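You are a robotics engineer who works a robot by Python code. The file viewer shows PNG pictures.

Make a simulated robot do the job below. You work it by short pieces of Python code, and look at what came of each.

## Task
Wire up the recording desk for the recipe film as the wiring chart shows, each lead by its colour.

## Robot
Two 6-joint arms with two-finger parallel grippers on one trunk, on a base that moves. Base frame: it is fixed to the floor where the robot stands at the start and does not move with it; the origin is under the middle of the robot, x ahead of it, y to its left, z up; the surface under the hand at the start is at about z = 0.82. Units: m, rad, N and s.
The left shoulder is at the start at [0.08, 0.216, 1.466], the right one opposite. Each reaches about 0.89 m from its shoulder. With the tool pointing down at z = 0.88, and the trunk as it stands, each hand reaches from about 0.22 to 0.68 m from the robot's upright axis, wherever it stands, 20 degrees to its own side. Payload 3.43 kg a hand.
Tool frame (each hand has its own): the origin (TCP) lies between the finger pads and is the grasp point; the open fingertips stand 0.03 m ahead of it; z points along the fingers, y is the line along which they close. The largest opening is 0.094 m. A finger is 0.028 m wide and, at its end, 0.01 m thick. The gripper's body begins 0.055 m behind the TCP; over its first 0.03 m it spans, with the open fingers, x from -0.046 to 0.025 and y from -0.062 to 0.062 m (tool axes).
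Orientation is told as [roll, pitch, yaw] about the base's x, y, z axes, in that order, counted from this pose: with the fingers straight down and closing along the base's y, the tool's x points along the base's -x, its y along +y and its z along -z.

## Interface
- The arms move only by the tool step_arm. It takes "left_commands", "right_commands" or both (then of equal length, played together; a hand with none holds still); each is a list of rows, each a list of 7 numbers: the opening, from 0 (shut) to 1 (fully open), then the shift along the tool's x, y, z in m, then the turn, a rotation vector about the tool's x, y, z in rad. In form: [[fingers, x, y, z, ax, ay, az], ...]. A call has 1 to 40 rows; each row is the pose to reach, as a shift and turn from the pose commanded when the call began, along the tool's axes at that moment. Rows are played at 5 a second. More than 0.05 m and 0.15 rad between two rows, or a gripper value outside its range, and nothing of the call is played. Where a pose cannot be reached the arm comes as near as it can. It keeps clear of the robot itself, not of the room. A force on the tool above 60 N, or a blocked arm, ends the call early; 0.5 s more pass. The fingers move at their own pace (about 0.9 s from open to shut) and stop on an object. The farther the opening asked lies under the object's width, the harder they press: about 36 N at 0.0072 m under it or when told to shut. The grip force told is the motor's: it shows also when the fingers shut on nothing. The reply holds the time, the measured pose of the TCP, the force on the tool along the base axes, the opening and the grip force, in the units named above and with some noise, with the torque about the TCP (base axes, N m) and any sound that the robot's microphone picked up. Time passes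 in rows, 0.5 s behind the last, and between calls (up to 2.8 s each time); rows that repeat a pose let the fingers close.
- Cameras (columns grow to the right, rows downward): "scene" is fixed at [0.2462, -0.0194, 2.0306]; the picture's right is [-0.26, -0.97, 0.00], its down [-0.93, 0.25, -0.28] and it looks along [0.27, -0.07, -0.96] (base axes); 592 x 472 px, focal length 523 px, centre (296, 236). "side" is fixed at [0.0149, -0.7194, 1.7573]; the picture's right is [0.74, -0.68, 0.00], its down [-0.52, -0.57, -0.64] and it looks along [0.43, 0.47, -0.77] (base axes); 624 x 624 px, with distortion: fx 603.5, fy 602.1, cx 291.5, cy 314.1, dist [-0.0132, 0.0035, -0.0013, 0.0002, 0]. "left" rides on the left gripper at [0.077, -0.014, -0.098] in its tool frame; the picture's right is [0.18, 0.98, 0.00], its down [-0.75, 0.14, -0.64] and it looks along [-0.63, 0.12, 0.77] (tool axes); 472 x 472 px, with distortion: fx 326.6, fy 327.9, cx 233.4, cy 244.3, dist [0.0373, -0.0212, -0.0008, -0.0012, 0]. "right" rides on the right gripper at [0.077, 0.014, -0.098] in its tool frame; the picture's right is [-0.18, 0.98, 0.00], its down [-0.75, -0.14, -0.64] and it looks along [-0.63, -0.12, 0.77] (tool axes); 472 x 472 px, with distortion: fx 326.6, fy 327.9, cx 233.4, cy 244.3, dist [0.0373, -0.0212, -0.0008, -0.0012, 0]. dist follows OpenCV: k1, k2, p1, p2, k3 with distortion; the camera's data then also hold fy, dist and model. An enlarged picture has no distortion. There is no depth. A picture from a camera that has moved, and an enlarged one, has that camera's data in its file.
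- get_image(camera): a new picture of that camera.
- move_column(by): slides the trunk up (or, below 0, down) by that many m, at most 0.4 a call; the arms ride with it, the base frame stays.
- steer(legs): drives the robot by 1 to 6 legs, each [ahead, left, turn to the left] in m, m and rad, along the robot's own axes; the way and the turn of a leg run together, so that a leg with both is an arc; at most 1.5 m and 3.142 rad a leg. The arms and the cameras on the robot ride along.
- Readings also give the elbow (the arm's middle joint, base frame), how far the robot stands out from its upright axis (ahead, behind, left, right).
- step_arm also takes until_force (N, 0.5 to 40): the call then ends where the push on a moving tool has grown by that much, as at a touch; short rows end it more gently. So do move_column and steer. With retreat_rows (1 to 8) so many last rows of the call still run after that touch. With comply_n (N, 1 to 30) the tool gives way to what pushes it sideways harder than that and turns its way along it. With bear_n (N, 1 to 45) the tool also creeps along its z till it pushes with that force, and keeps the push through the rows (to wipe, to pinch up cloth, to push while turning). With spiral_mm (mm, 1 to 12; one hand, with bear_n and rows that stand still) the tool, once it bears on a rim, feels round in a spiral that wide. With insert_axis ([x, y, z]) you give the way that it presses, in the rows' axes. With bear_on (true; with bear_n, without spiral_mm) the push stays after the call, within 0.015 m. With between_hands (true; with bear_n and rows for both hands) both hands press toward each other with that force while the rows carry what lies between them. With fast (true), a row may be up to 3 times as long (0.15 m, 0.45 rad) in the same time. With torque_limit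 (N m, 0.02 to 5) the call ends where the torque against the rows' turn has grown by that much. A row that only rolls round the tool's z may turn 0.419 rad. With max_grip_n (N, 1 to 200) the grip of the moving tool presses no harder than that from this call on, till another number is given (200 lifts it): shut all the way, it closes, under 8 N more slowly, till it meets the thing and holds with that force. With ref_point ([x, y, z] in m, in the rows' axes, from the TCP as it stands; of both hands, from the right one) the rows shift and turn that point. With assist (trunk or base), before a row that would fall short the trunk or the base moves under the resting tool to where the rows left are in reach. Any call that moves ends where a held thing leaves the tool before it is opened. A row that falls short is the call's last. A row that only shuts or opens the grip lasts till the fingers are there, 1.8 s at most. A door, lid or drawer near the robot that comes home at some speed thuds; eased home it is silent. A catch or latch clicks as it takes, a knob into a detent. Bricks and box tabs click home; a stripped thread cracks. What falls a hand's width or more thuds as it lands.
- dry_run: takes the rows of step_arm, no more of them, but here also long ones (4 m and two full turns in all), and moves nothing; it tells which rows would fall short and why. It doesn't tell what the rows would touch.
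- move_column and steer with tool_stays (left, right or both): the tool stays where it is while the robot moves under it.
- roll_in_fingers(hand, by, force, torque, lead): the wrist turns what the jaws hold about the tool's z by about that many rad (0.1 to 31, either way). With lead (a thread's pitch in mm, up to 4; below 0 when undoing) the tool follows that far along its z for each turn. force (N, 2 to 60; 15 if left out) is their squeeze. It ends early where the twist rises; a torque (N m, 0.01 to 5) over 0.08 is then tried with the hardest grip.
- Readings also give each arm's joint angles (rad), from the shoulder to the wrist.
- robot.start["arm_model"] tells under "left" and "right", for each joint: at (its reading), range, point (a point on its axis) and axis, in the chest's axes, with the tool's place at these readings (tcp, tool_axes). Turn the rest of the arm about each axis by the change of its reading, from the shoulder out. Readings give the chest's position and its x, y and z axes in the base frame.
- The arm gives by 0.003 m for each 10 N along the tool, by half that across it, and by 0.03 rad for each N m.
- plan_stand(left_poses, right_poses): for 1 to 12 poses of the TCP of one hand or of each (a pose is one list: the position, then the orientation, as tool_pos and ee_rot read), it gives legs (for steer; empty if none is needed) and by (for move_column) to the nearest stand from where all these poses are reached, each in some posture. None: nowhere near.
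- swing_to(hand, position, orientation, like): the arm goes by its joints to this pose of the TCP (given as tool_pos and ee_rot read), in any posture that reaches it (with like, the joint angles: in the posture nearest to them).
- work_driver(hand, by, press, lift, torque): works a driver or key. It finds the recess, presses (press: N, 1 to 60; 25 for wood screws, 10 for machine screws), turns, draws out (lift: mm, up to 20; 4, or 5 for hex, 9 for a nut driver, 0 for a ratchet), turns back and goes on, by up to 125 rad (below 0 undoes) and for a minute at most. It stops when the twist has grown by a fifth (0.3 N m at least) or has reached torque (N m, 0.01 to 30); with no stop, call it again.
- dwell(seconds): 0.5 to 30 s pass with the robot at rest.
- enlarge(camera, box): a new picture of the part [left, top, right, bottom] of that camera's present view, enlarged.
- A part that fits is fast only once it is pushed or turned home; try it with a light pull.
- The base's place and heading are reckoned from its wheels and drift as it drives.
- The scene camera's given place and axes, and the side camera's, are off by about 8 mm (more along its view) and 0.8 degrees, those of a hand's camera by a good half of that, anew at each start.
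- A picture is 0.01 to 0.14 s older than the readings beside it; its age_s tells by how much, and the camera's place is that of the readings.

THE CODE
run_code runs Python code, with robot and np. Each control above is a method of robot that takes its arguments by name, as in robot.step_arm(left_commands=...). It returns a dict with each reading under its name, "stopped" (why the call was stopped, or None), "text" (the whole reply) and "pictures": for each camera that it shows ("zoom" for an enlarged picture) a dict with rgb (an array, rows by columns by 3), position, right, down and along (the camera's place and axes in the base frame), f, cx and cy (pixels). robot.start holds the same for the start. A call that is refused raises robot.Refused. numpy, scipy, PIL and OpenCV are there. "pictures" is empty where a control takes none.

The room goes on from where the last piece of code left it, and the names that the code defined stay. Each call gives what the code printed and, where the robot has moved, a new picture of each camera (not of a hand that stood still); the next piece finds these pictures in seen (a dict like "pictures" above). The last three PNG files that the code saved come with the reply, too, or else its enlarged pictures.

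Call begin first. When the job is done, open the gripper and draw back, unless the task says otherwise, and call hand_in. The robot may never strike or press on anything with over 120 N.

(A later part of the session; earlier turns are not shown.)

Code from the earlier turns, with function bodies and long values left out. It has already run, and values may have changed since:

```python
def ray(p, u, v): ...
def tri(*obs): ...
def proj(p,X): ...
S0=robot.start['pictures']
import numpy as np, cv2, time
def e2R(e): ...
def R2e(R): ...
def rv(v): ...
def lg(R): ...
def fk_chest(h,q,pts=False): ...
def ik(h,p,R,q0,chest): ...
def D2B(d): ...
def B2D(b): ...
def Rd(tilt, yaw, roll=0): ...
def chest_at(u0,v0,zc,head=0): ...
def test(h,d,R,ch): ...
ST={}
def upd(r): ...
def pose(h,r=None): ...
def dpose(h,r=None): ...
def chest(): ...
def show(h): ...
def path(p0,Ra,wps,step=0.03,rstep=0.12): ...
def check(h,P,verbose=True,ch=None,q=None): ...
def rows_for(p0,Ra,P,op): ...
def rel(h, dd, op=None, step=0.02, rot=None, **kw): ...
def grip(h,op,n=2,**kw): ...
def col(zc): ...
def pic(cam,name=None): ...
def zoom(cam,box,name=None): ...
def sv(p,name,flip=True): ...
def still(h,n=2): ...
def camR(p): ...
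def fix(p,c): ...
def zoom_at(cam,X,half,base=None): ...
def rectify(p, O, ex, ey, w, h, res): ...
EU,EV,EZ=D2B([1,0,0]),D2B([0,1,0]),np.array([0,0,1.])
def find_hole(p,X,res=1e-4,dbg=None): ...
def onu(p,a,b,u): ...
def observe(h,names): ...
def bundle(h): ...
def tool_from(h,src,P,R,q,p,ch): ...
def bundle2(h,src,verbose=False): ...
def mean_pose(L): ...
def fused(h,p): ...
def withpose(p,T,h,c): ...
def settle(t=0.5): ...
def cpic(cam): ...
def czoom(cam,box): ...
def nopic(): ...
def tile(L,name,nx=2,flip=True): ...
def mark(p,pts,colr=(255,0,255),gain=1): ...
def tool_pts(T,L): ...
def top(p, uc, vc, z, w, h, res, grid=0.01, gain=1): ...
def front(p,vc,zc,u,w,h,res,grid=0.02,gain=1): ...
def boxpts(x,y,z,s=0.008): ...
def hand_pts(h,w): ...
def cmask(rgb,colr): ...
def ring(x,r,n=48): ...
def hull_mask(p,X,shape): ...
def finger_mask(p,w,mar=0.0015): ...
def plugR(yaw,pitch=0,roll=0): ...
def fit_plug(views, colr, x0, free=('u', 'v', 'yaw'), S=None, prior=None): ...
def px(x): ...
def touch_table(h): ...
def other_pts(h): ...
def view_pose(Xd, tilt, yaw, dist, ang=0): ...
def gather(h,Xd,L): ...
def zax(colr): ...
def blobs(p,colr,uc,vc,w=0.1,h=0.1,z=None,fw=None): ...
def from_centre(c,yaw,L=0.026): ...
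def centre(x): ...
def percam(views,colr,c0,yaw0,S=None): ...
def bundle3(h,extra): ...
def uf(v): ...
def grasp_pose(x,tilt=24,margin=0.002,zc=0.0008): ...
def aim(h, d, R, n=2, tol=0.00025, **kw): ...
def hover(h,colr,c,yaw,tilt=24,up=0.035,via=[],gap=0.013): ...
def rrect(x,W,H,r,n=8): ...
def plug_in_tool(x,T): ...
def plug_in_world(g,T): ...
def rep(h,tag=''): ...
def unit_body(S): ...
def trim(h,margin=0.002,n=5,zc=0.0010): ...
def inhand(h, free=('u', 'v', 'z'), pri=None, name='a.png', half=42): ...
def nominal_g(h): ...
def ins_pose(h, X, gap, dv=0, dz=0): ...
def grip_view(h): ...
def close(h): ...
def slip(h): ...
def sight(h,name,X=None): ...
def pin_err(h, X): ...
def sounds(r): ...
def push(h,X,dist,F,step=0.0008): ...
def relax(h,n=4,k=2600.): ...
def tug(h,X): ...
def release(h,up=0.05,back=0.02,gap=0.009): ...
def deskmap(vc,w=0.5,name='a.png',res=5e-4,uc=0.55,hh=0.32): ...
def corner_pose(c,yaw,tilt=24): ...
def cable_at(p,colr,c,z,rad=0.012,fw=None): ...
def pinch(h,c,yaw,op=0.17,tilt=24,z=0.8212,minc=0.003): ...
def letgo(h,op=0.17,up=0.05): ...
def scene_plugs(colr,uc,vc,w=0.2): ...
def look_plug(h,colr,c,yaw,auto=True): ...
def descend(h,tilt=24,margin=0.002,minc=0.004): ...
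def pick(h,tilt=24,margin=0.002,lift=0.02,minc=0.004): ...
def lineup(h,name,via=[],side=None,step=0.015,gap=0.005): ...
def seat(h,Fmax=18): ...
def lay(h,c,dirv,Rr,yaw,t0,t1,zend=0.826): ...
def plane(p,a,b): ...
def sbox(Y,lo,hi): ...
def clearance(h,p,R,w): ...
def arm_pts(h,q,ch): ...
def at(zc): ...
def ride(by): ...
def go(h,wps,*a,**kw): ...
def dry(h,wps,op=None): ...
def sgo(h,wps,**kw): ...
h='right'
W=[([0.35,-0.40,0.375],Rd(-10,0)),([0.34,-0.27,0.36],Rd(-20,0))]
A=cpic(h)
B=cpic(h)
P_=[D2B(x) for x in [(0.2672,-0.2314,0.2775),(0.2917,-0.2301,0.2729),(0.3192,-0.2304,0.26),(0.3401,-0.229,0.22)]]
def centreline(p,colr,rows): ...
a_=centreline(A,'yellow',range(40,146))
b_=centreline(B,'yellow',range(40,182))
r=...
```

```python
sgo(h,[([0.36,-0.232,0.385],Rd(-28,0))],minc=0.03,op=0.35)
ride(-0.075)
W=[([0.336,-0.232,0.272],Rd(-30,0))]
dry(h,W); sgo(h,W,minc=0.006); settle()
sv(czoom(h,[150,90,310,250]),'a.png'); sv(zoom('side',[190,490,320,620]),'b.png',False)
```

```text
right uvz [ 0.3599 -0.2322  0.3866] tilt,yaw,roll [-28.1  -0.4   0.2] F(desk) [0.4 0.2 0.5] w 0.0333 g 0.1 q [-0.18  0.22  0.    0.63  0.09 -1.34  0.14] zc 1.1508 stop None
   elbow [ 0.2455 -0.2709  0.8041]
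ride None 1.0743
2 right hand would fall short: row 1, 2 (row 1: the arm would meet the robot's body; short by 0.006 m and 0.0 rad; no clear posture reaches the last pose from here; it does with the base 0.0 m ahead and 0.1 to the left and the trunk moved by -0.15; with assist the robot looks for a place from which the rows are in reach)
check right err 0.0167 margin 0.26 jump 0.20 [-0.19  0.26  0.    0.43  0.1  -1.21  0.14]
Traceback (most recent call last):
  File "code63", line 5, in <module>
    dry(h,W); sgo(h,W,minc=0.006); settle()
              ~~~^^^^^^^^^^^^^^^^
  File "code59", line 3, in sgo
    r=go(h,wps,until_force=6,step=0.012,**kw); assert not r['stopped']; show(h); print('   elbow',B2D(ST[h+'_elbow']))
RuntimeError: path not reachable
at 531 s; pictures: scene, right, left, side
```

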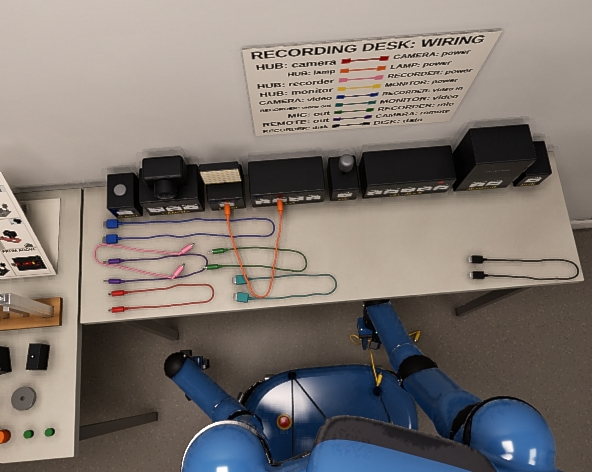

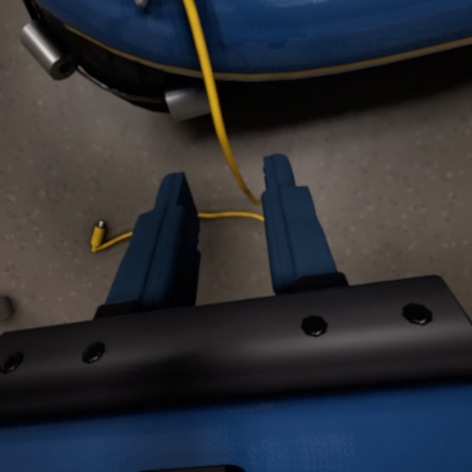

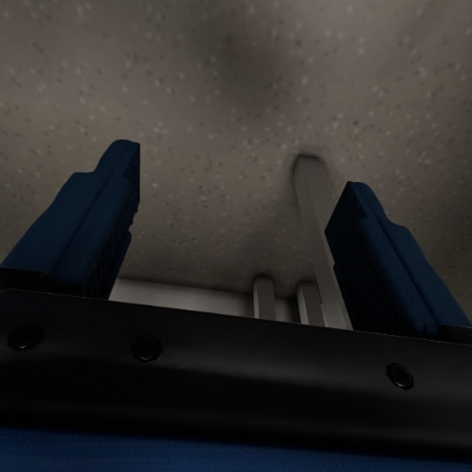

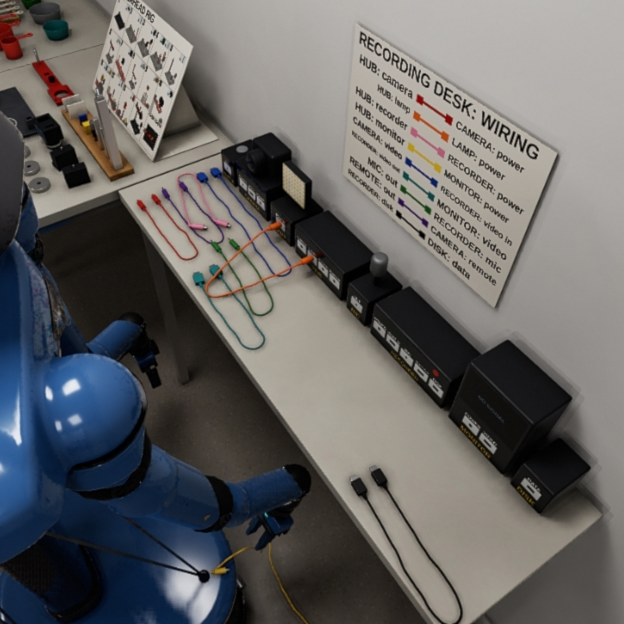

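```python
sgo(h,[([0.39,-0.228,0.315],Rd(-32,0))],minc=0.03)
r=upd(robot.move_column(by=-0.07,tool_stays='right')); print(r['stopped']); show(h); show('left')
for d,t in [([0.362,-0.228,0.232],-45),([0.368,-0.226,0.205],-45),([0.375,-0.223,0.18],-40),([0.38,-0.223,0.18],-45)]:
    print(d,t,end=' '); dry(h,[(np.array(d)+[0.035,0,0.035],Rd(t,0)),(d,Rd(t,0))])
settle(); A=cpic(h)
sgo(h,[([0.40,-0.17,0.29],Rd(-35,0))],minc=0.03); settle(); B=cpic(h)
P_=[D2B(x) for x in [(0.3184,-0.2325,0.2702),(0.3401,-0.229,0.22),(0.3575,-0.2229,0.1675),(0.3959,-0.1928,0.0945)]]
tile([mark(A,P_,gain=1.5),mark(B,P_,gain=1.5)],'a.png')
```

```text
check right err 0.0136 margin 0.18 jump 0.30 [-0.17  0.4   0.    0.36  0.09 -1.31  0.13]
Traceback (most recent call last):
  File "code64", line 2, in <module>
    sgo(h,[([0.39,-0.228,0.315],Rd(-32,0))],minc=0.03)
    ~~~^^^^^^^^^^^^^^^^^^^^^^^^^^^^^^^^^^^^^^^^^^^^^^^
  File "code59", line 3, in sgo
    r=go(h,wps,until_force=6,step=0.012,**kw); assert not r['stopped']; show(h); print('   elbow',B2D(ST[h+'_elbow']))
RuntimeError: path not reachable
at 531 s; pictures: none, as the robot has not moved
```

```python
r=upd(robot.move_column(by=-0.06,tool_stays='right')); print(r['stopped']); show(h)
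sgo(h,[([0.40,-0.228,0.305],Rd(-32,0))],minc=0.03)
r=upd(robot.move_column(by=-0.10,tool_stays='right')); print(r['stopped']); show(h); show('left')
for d,t in [([0.362,-0.228,0.232],-45),([0.368,-0.226,0.205],-45),([0.375,-0.223,0.18],-40),([0.38,-0.223,0.18],-45)]:
    print(d,t,end=' '); dry(h,[(np.array(d)+[0.035,0,0.035],Rd(t,0)),(d,Rd(t,0))])
settle(); A=cpic(h)
sgo(h,[([0.41,-0.17,0.28],Rd(-35,0))],minc=0.03); settle(); B=cpic(h)
P_=[D2B(x) for x in [(0.3184,-0.2325,0.2702),(0.3401,-0.229,0.22),(0.3575,-0.2229,0.1675),(0.3959,-0.1928,0.0945)]]
tile([mark(A,P_,gain=1.5),mark(B,P_,gain=1.5)],'a.png')
```

```text
None
right uvz [ 0.3586 -0.2326  0.3115] tilt,yaw,roll [-28.1  -0.4   0.1] F(desk) [-0.6 -0.2 -1. ] w 0.0333 g 0.0 q [-0.18  0.05  0.    1.1   0.09 -1.64  0.17] zc 1.0149 stop None
right uvz [ 0.4008 -0.2275  0.3043] tilt,yaw,roll [-32.1   0.1  -0. ] F(desk) [ 0.5 -0.4  0.3] w 0.0333 g 0.1 q [-0.17  0.26  0.    0.76  0.09 -1.57  0.14] zc 1.0149 stop None
   elbow [ 0.2595 -0.2715  0.6751]
None
right uvz [ 0.4012 -0.2275  0.3047] tilt,yaw,roll [-32.    0.2  -0.1] F(desk) [ 0.5 -0.  -0.1] w 0.0333 g 0.1 q [-0.17  0.1   0.    1.34  0.1  -1.99  0.18] zc 0.9155 stop None
left uvz [0.3303 0.3484 0.1576] tilt,yaw,roll [ 2.6 -0.1  0.1] F(desk) [-0.9 -0.5 -0.4] w 0.0844 g 0.0 q [ 0.83 -0.04  0.    1.1   0.04 -1.03 -0.86] zc 0.9155 stop None
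[0.362, -0.228, 0.232] -45 4 right hand would fall short: row 4 (row 4: the arm would meet the robot's body; short by 0.005 m and 0.0 rad; no clear posture reaches the last pose from here; it does with the base 0.212 m ahead and 0.212 to the left; it does with the tool turned by [0.105, -0.209, -0.14] rad about the base axes; with assist the robot looks for a place from which the rows are in reach)
[0.368, -0.226, 0.205] -45 4 every row is in reach
[0.375, -0.223, 0.18] -40 5 right hand would fall short: row 5 (row 5: the arm is stretched; short by 0.026 m and 0.0 rad; the last pose is in reach with the trunk moved by -0.1 m; with assist the robot looks for a place from which the rows are in reach)
[0.38, -0.223, 0.18] -45 5 right hand would fall short: row 3, 4, 5 (row 3: the arm is stretched; short by 0.014 m and 0.035 rad; the last pose is in reach with the trunk moved by -0.1 m; with assist the robot looks for a place from which the rows are in reach)
right uvz [ 0.4092 -0.1697  0.2798] tilt,yaw,roll [-35.2   0.3  -0.1] F(desk) [-0.3  0.7 -0.9] w 0.0333 g 0.0 q [-0.3   0.23  0.    1.06  0.18 -1.88  0.3 ] zc 0.9156 stop None
   elbow [ 0.2456 -0.2564  0.568 ]
at 541 s; pictures: scene, right, left, side, a.png
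```

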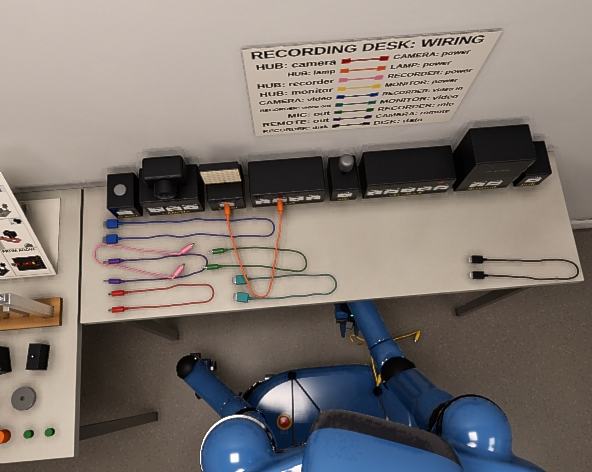

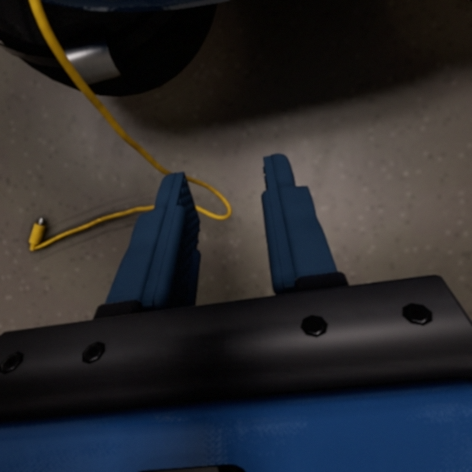

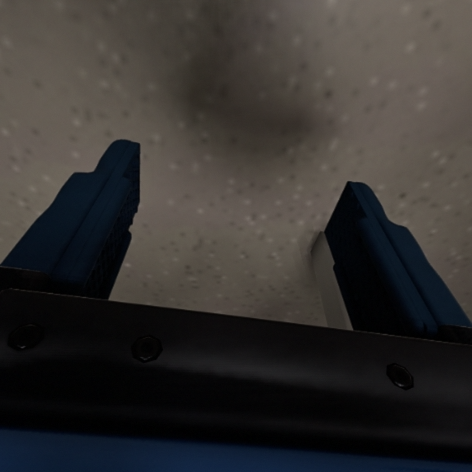

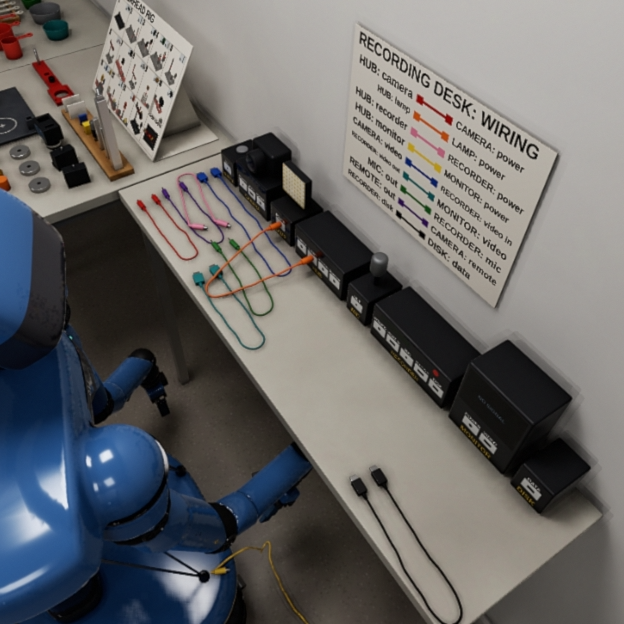

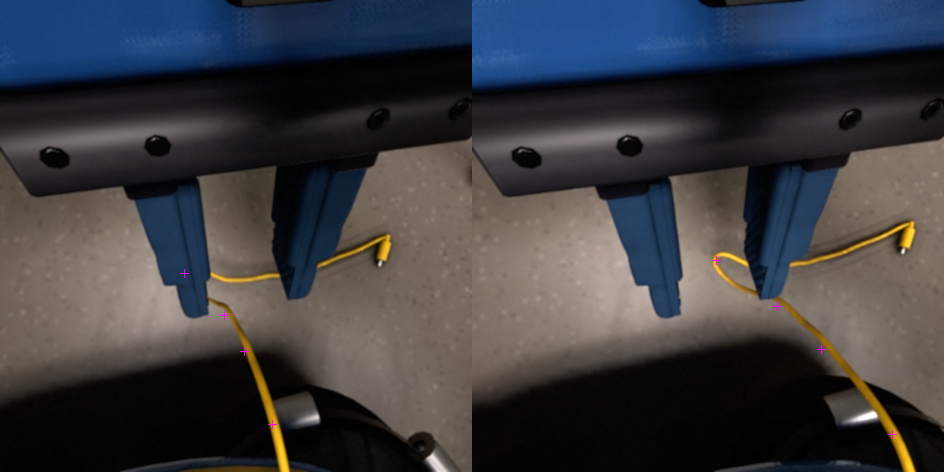

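```python
def cl2(p,rows):
    m=cmask(p['rgb'],'yellow'); out=[]
    for j in rows:
        ii=np.nonzero(m[j])[0]
        if len(ii) and ii.max()-ii.min()<22: out.append((ii.mean(),j))
    return np.array(out)
a_=cl2(A,range(20,166)); b_=cl2(B,range(20,170)); CP=[]
for pt in a_[::12]:
    best=min((tri((A,*pt),(B,*b))[1][0],i) for i,b in enumerate(b_)); x,e=tri((A,*pt),(B,*b_[best[1]])); print(pt,B2D(x),e); CP.append(B2D(x))
CP=np.array(CP); k=np.argmin(abs(CP[:,2]-0.195)); vg=CP[k,1]
sgo(h,[([0.40,vg,0.245],Rd(-43,0))],minc=0.02)
W=[([0.367,vg,0.203],Rd(-44,0))]; dry(h,W); sgo(h,W,minc=0.01); settle()
T=cpic(h)['T']; print((D2B(CP.T).T-T[0])@T[1])
sv(czoom(h,[150,90,310,250]),'a.png')
```

```text
[191.  20.] [ 0.3101 -0.234   0.2727] [0.0021, 0.0021]
[193.5  32. ] [ 0.3139 -0.233   0.2747] [0.0, 0.0]
[196.  44.] [ 0.3174 -0.2332  0.2716] [0.0001, 0.0001]
[200.  56.] [ 0.3214 -0.2327  0.2683] [0.0, 0.0]
[203.5  68. ] [ 0.326  -0.2323  0.2665] [0.0, 0.0]
[207.5  80. ] [ 0.329  -0.2322  0.2593] [0.0001, 0.0001]
[211.5  92. ] [ 0.3323 -0.2323  0.2506] [0.0, 0.0]
[215.5 104. ] [ 0.3357 -0.2323  0.2409] [0.0, 0.0]
[221. 116.] [ 0.3403 -0.2312  0.2323] [0.0, 0.0]
[225.5 128. ] [ 0.3452 -0.2307  0.2216] [0.0, 0.0]
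[231.5 140. ] [ 0.35   -0.2295  0.2056] [0.0, 0.0]
[238. 152.] [ 0.3561 -0.2276  0.1888] [0.0001, 0.0001]
[245.5 164. ] [ 0.3635 -0.2237  0.181 ] [0.001, 0.001]
right uvz [ 0.3994 -0.2272  0.247 ] tilt,yaw,roll [-42.7  -0.1  -0.1] F(desk) [-0.7 -0.5  0. ] w 0.0333 g 0.1 q [-0.16  0.33  0.    0.74  0.11 -1.81  0.15] zc 0.9156 stop None
   elbow [ 0.2825 -0.2692  0.5804]
2 every row is in reach
right uvz [ 0.3667 -0.2277  0.2007] tilt,yaw,roll [-44.4   0.1   0.1] F(desk) [0.4 0.6 0.6] w 0.0333 g 0.1 q [-0.17  0.46  0.    0.29  0.12 -1.52  0.12] zc 0.9156 stop None
   elbow [ 0.3254 -0.2618  0.6026]
[[ 0.0896 -0.0058 -0.0109]
 [ 0.0884 -0.0047 -0.0149]
 [ 0.0837 -0.0049 -0.0151]
 [ 0.0785 -0.0045 -0.0156]
 [ 0.0739 -0.004  -0.0175]
 [ 0.0668 -0.004  -0.0145]
 [ 0.0584 -0.004  -0.0106]
 [ 0.0492 -0.004  -0.006 ]
 [ 0.0398 -0.003  -0.0031]
 [ 0.0289 -0.0025  0.0012]
 [ 0.0142 -0.0013  0.0093]
 [-0.0019  0.0006  0.0171]
 [-0.0126  0.0045  0.0175]]
at 547 s; pictures: scene, right, side, a.png
```

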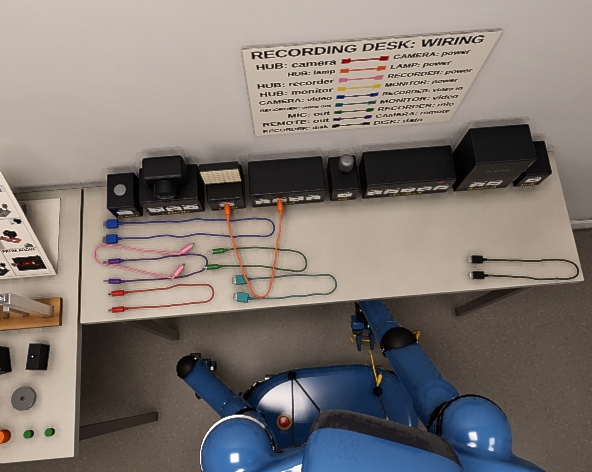

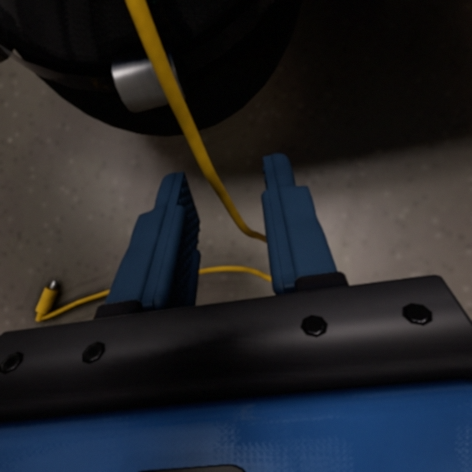

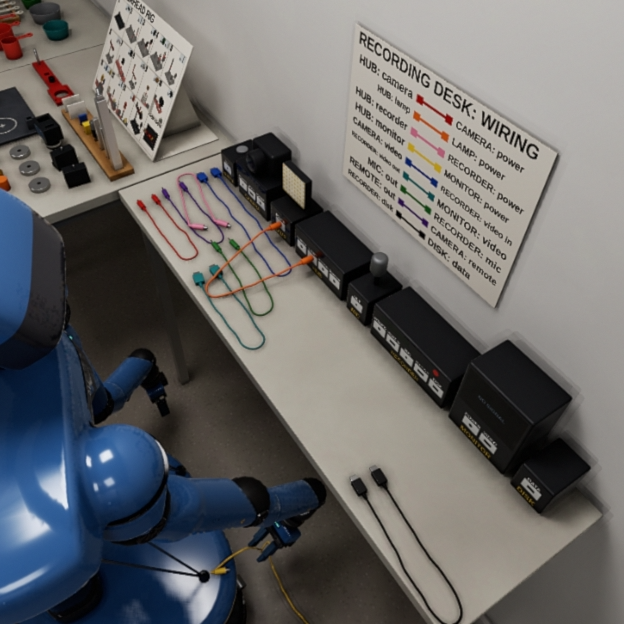

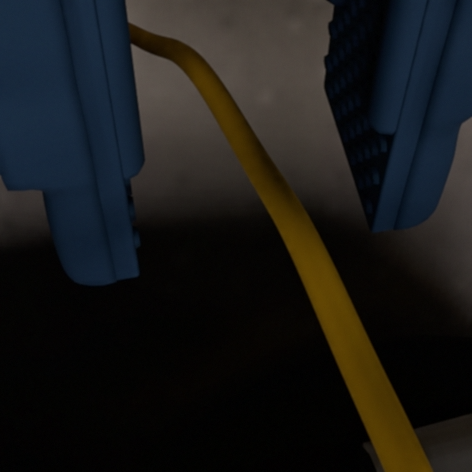

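```python
grip(h,0.0,1,max_grip_n=28); settle(); print(ST[h+'_width'],ST[h+'_gripper_force']); assert ST[h+'_width']>0.0015
sgo(h,[([0.395,-0.228,0.26],Rd(-40,0))],minc=0.01)
ride(0.10)
sgo(h,[([0.41,-0.28,0.385],Rd(-20,0))],minc=0.02); settle()
print(ST[h+'_width'],ST[h+'_mean force'])
W=[([0.37,-0.42,0.37],Rd(-8,0)),([0.33,-0.53,0.33],Rd(3,0))]; dry(h,W)
sv(zoom('side',[180,464,340,624]),'a.png',False)
```

```text
0.0032 31.2
right uvz [ 0.3976 -0.2283  0.261 ] tilt,yaw,roll [-40.3   0.2   0.5] F(desk) [0.7 0.4 1.7] w 0.0032 g 31.0 q [-0.15  0.24  0.    0.95  0.11 -1.88  0.15] zc 0.9155 stop None
   elbow [ 0.2538 -0.2738  0.5706]
ride None 1.0141
right uvz [ 0.4109 -0.2819  0.3853] tilt,yaw,roll [-20.1  -0.3  -0.2] F(desk) [-0.5  0.5  0.4] w 0.0032 g 31.2 q [-0.03  0.    0.    1.45  0.01 -1.81  0.04] zc 1.0141 stop None
   elbow [ 0.1733 -0.2905  0.6539]
0.0032 [0.2, 0.14, -0.2]
8 every row is in reach
at 564 s; pictures: scene, right, left, side, a.png
```

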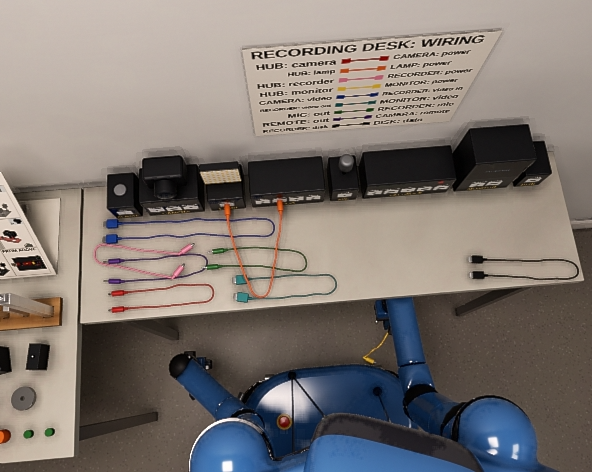

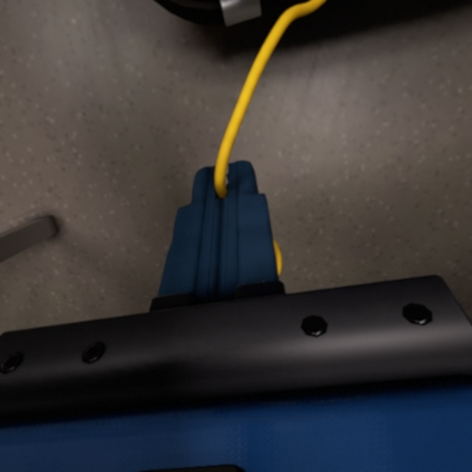

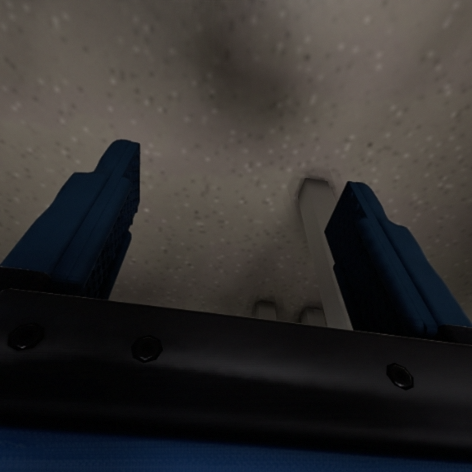

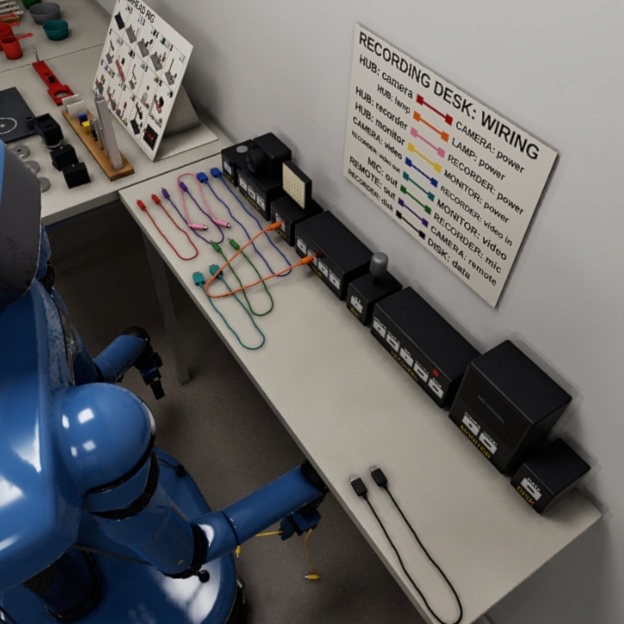

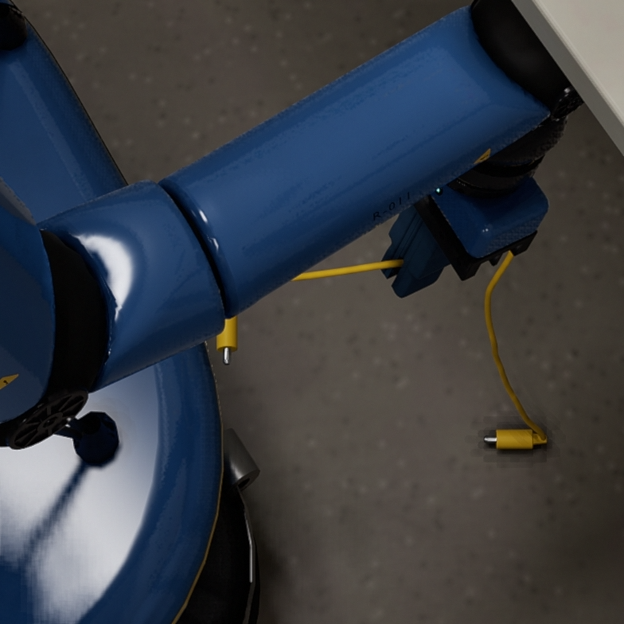

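```python
sgo(h,W,minc=0.03)
ride(0.25); ride(0.225); settle(); show(h); show('left')
W=[([0.335,-0.56,0.97],Rd(8,0)),([0.38,-0.60,1.10],Rd(25,-10)),([0.42,-0.62,1.25],Rd(50,-20)),([0.42,-0.68,1.39],Rd(75,-30))]
dry(h,W); check(h,path(*pose(h),[(D2B(d),R) for d,R in W]))
WL=[([0.335,0.37,0.95],Rd(6,0)),([0.40,0.37,0.98],Rd(15,0)),([0.52,0.30,1.0],Rd(30,0))]; dry('left',WL)
nopic()
```

```text
right uvz [ 0.3286 -0.5285  0.3287] tilt,yaw,roll [2.7 0.1 0.1] F(desk) [ 0.3 -0.4 -0.3] w 0.0032 g 31.2 q [ 0.91 -0.09  0.    1.41  0.04 -1.29 -0.91] zc 1.0141 stop None
   elbow [ 0.1328 -0.2951  0.651 ]
ride None 1.2626
ride None 1.4867
right uvz [ 0.3292 -0.5284  0.8049] tilt,yaw,roll [2.7 0.1 0. ] F(desk) [-0.2 -0.1 -0.6] w 0.0032 g 31.3 q [ 0.91 -0.1   0.    1.42  0.04 -1.3  -0.91] zc 1.4867 stop None
left uvz [0.3314 0.3483 0.7325] tilt,yaw,roll [ 2.6 -0.1  0.1] F(desk) [-0.4 -0.1  0.3] w 0.0844 g 0.0 q [ 0.83 -0.04  0.    1.1   0.04 -1.03 -0.86] zc 1.4867 stop None
17 every row is in reach
check right err 0.0000 margin 0.11 jump 0.11 [ 1.19  0.36  0.    2.42  0.64 -1.54 -0.22]
12 every row is in reach
at 608 s; pictures: scene, right, left, side, a.png
```

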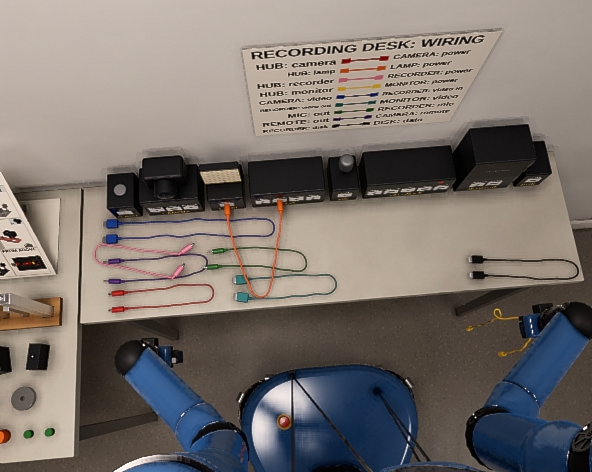

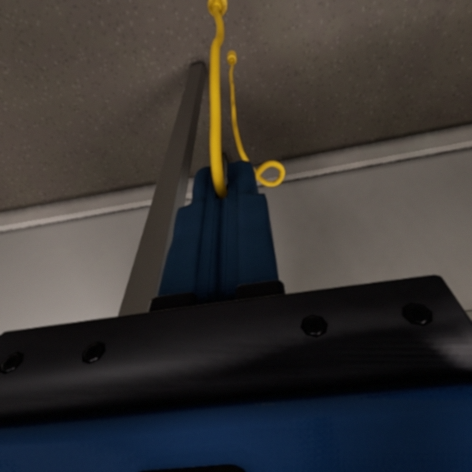

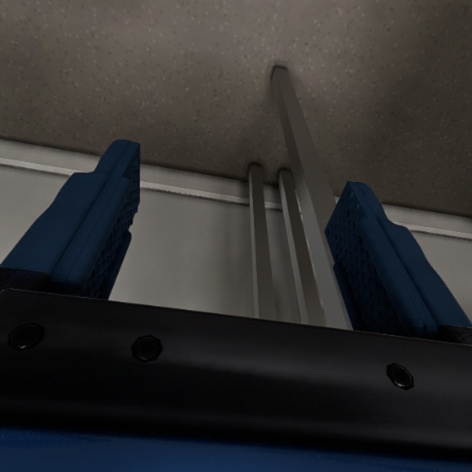

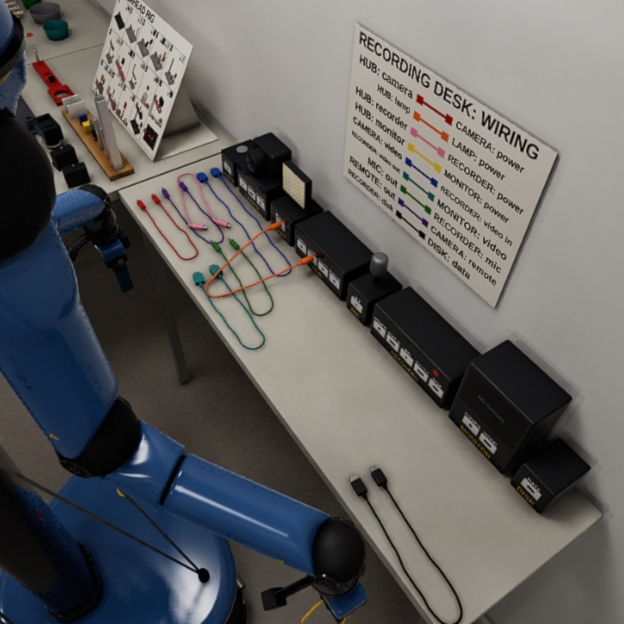

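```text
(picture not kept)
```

```python
W=[([0.29,-0.60,0.84],Rd(6,-50)),([0.28,-0.68,1.08],Rd(28,-58)),([0.29,-0.74,1.25],Rd(50,-60)),([0.31,-0.77,1.39],Rd(70,-60))]
dry(h,W); check(h,path(*pose(h),[(D2B(d),R) for d,R in W]))
go('left',WL,minc=0.02,step=0.02)
go(h,W,step=0.012,minc=0.02); settle(2); show(h)
W=[([0.50,-0.62,1.39],Rd(70,-35)),([0.56,-0.45,1.39],Rd(76,-20)),([0.60,-0.12,1.39],Rd(80,10))]
dry(h,W); check(h,path(*pose(h),[(D2B(d),R) for d,R in W]))
```

```text
23 every row is in reach
check right err 0.0000 margin 0.18 jump 0.10 [ 1.32  0.42  0.    2.39  0.25 -1.6  -0.09]
right uvz [ 0.311  -0.7673  1.3897] tilt,yaw,roll [ 70.2 -59.4  -0.9] F(desk) [ 0.6  0.4 -0.2] w 0.0032 g 31.0 q [ 1.31  0.42  0.    2.4   0.24 -1.6  -0.09] zc 1.4867 stop None
20 right hand would fall short: row 10, 11, 12, 13, 14, 15, 16, 17, 18, 19, 20 (row 10: joint 3 at its end (1 is at the shoulder); short by 0.033 m and 0.052 rad; another posture of the arm reaches the last pose; with assist the robot looks for a place from which the rows are in reach)
check right err 0.0288 margin 0.00 jump 0.08 [-0.47  0.29  0.    2.43 -0.3  -1.34  0.12]
at 629 s; pictures: scene, right, left, side
```

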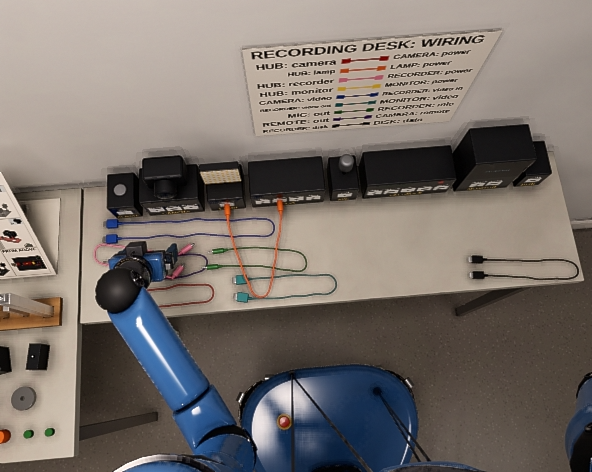

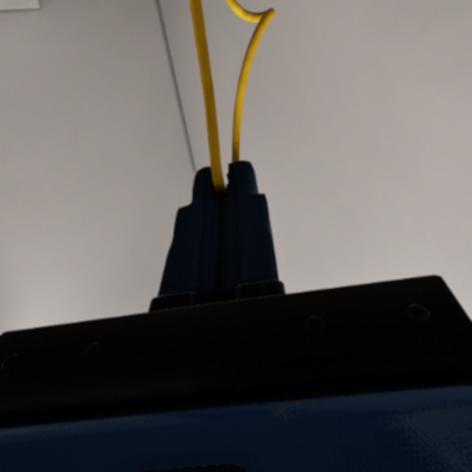

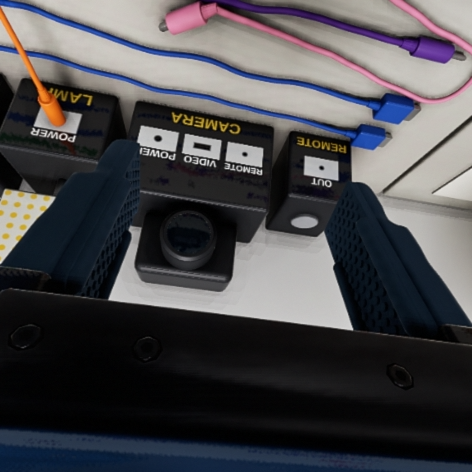

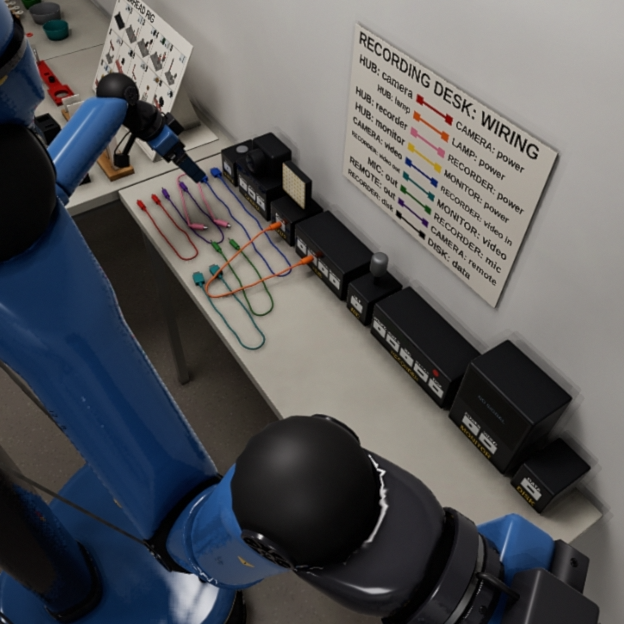

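```python
go('left',[([0.52,0.1,1.02],Rd(45,-50)),([0.50,-0.05,1.02],Rd(62,-95))],minc=0.03,op=1.0); settle()
A=cpic('left'); Xh=pose('right')[0]
p=zoom_at('left',Xh-[0,0,0.28],100)
sv(mark(p,[Xh-[0,0,d] for d in(0,0.1,0.2,0.3,0.4,0.5,0.57)]),'a.png')
for t,z,u in [(60,1.36,0.57),(62,1.33,0.56),(55,1.30,0.56),(66,1.36,0.58)]:
    print(t,z,[ (lambda a:(round(a[1],3),round(a[2],2)))(ik('right',D2B([u,v,z]),Rd(t,y),ST['right_joint angles'],chest())) for v,y in[(-0.5,-20),(-0.4,-10),(-0.3,0),(-0.2,10),(-0.1,20)]])
```

```text
60 1.36 [(np.float64(0.0), np.float64(0.14)), (np.float64(0.0), np.float64(0.03)), (np.float64(0.008), np.float64(0.0)), (np.float64(0.0), np.float64(0.01)), (np.float64(0.0), np.float64(0.12))]
62 1.33 [(np.float64(0.0), np.float64(0.11)), (np.float64(0.0), np.float64(0.0)), (np.float64(0.02), np.float64(0.0)), (np.float64(0.004), np.float64(0.0)), (np.float64(0.0), np.float64(0.09))]
55 1.3 [(np.float64(0.0), np.float64(0.16)), (np.float64(0.0), np.float64(0.05)), (np.float64(0.0), np.float64(0.01)), (np.float64(0.0), np.float64(0.04)), (np.float64(0.0), np.float64(0.14))]
66 1.36 [(np.float64(0.0), np.float64(0.14)), (np.float64(0.0), np.float64(0.03)), (np.float64(0.004), np.float64(0.0)), (np.float64(0.0), np.float64(0.02)), (np.float64(0.0), np.float64(0.12))]
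at 639 s; pictures: scene, left, side, a.png
```

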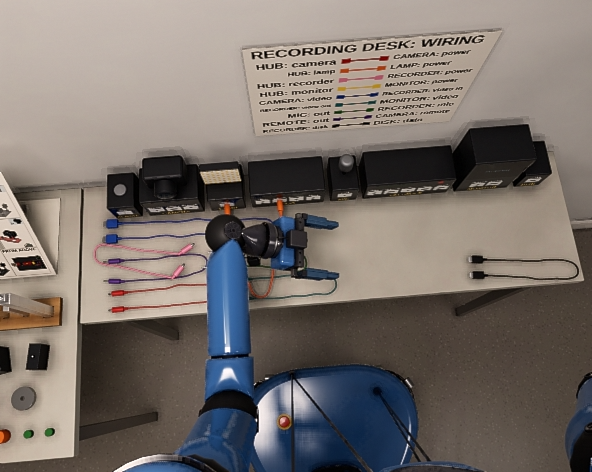

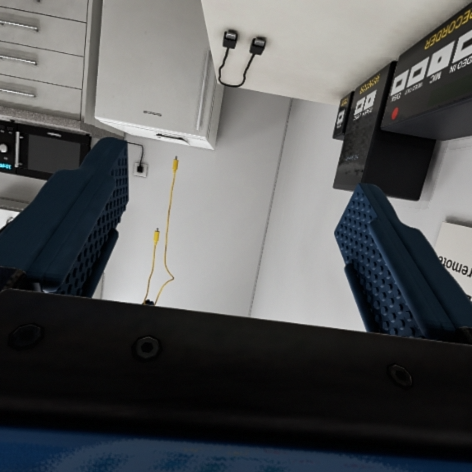

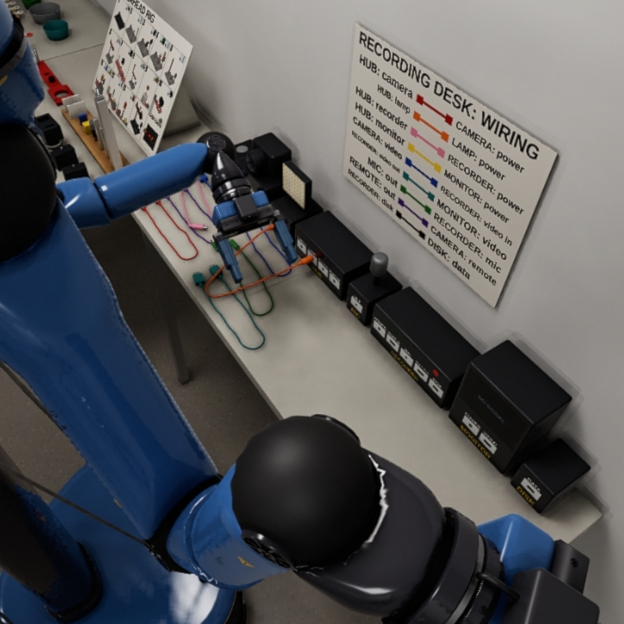

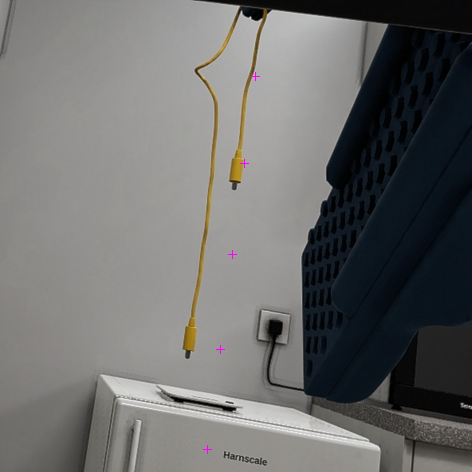

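```python
go('left',[([0.50,0.15,1.0],Rd(55,-80))],minc=0.03)
W=[([0.46,-0.66,1.37],Rd(62,-35)),([0.55,-0.5,1.35],Rd(58,-20)),([0.575,-0.3,1.35],Rd(58,0)),([0.555,-0.16,1.33],Rd(55,25))]
dry(h,W); go(h,W,step=0.012); settle(2); show(h)
A=cpic('left'); S_=cpic('scene')
```

```text
20 right hand would fall short: row 15, 17, 18, 19 (row 15: joint 3 at its end (1 is at the shoulder); short by 0.023 m and 0.035 rad; another posture of the arm reaches the last pose; with assist the robot looks for a place from which the rows are in reach)
right uvz [ 0.5558 -0.1584  1.3287] tilt,yaw,roll [55.3 25.2 -0. ] F(desk) [-0.5  0.8 -0.3] w 0.0032 g 31.0 q [-0.22  0.31  0.    2.52  0.18 -1.88 -0.07] zc 1.4867 stop None
at 660 s; pictures: scene, right, left, side
```

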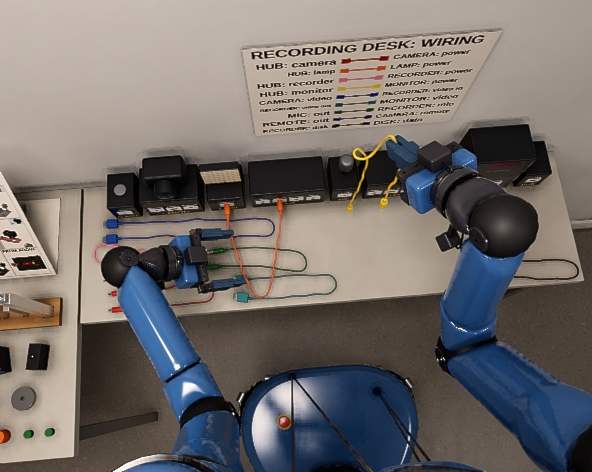

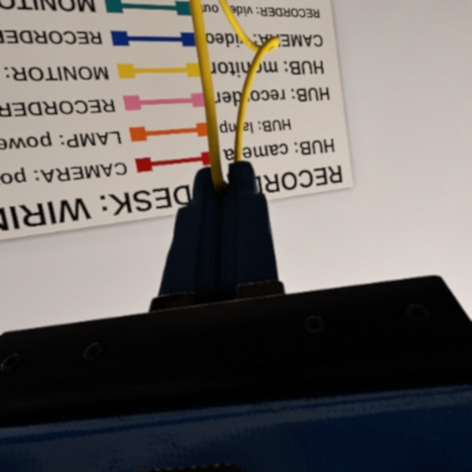

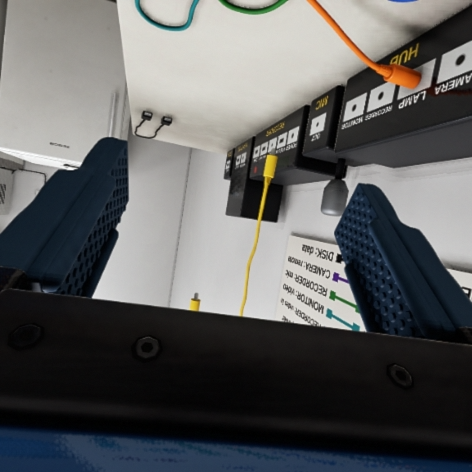

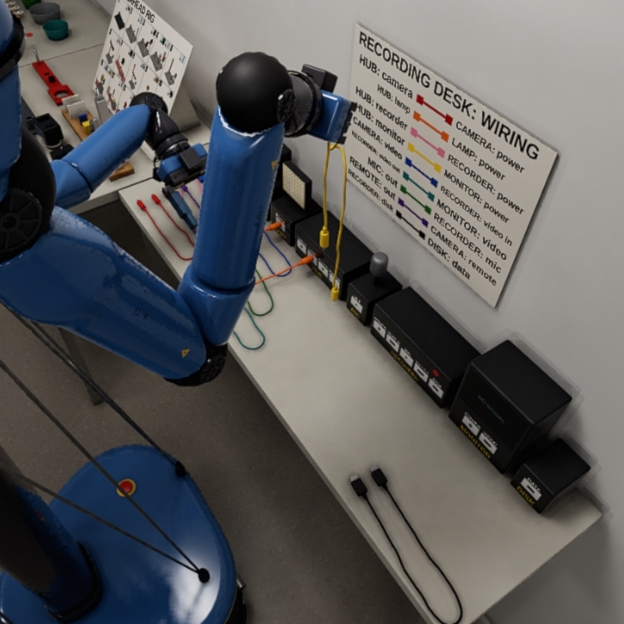

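```python
x,e=tri((S_,349,209),(S0['side'],334,299),(A,269,160)); xt=B2D(x); d0=dpose(h)[0]; print(xt,e,xt-d0)
off=xt-d0; L_=-off[2]
c=np.array([0.575,-0.085])-off[:2]
W=[([c[0],c[1],0.82+L_+0.015],Rd(50,27))]
for a in np.radians([8,16,24,32,40,48]):
    W.append(([c[0]+0.03*a,c[1]-(L_-0.0)*np.sin(a),0.82+L_*np.cos(a)-0.025*a],Rd(50-6*a,27)))
print([np.round(w[0],3) for w in W]); dry(h,W); go(h,W,step=0.008); settle(); show(h)
sv(zoom('side',[260,260,480,480]),'a.png',False)
```

```text
[ 0.608  -0.1267  0.9142] [0.0032, 0.0046, 0.002] [ 0.0522  0.0317 -0.4145]
[array([ 0.523, -0.117,  1.249]), array([ 0.527, -0.174,  1.227]), array([ 0.531, -0.231,  1.211]), array([ 0.535, -0.285,  1.188]), array([ 0.54 , -0.336,  1.158]), array([ 0.544, -0.383,  1.12 ]), array([ 0.548, -0.425,  1.076])]
15 every row is in reach
right uvz [ 0.5485 -0.4256  1.075 ] tilt,yaw,roll [44.9 26.9 -0.2] F(desk) [-0.7 -0.7 -0.9] w 0.0032 g 31.1 q [ 0.6   0.02  0.    1.98  0.66 -1.55 -0.93] zc 1.4867 stop None
at 680 s; pictures: scene, right, side, a.png
```

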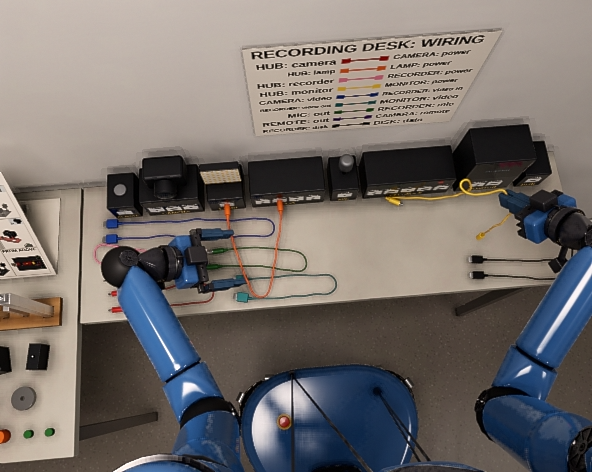

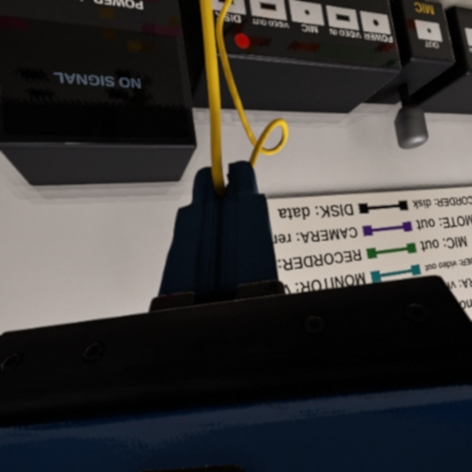

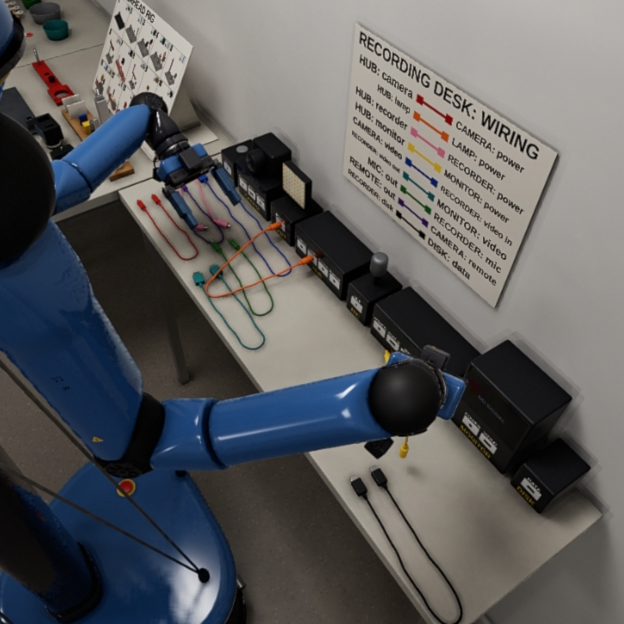

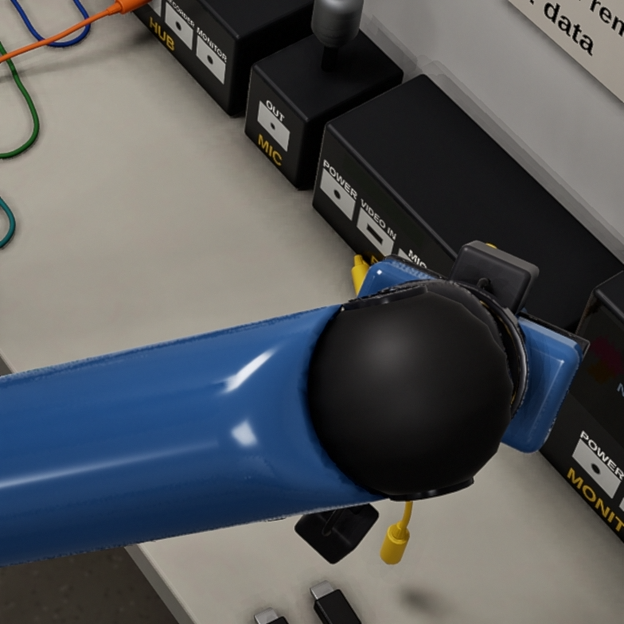

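```python
W=[([0.51,-0.40,1.08],Rd(45,42)),([0.505,-0.27,1.075],Rd(45,45))]
dry(h,W); go(h,W,step=0.008); settle(); a1,_=deskmap(-0.18,0.36,None,res=8e-4)
W=[([0.51,-0.36,1.075],Rd(45,45))]
go(h,W,step=0.008); settle(); a2,_=deskmap(-0.18,0.36,None,res=8e-4); tile([a1,a2],'a.png',flip=False)
```

```text
6 every row is in reach
at 695 s; pictures: scene, right, side, a.png
```

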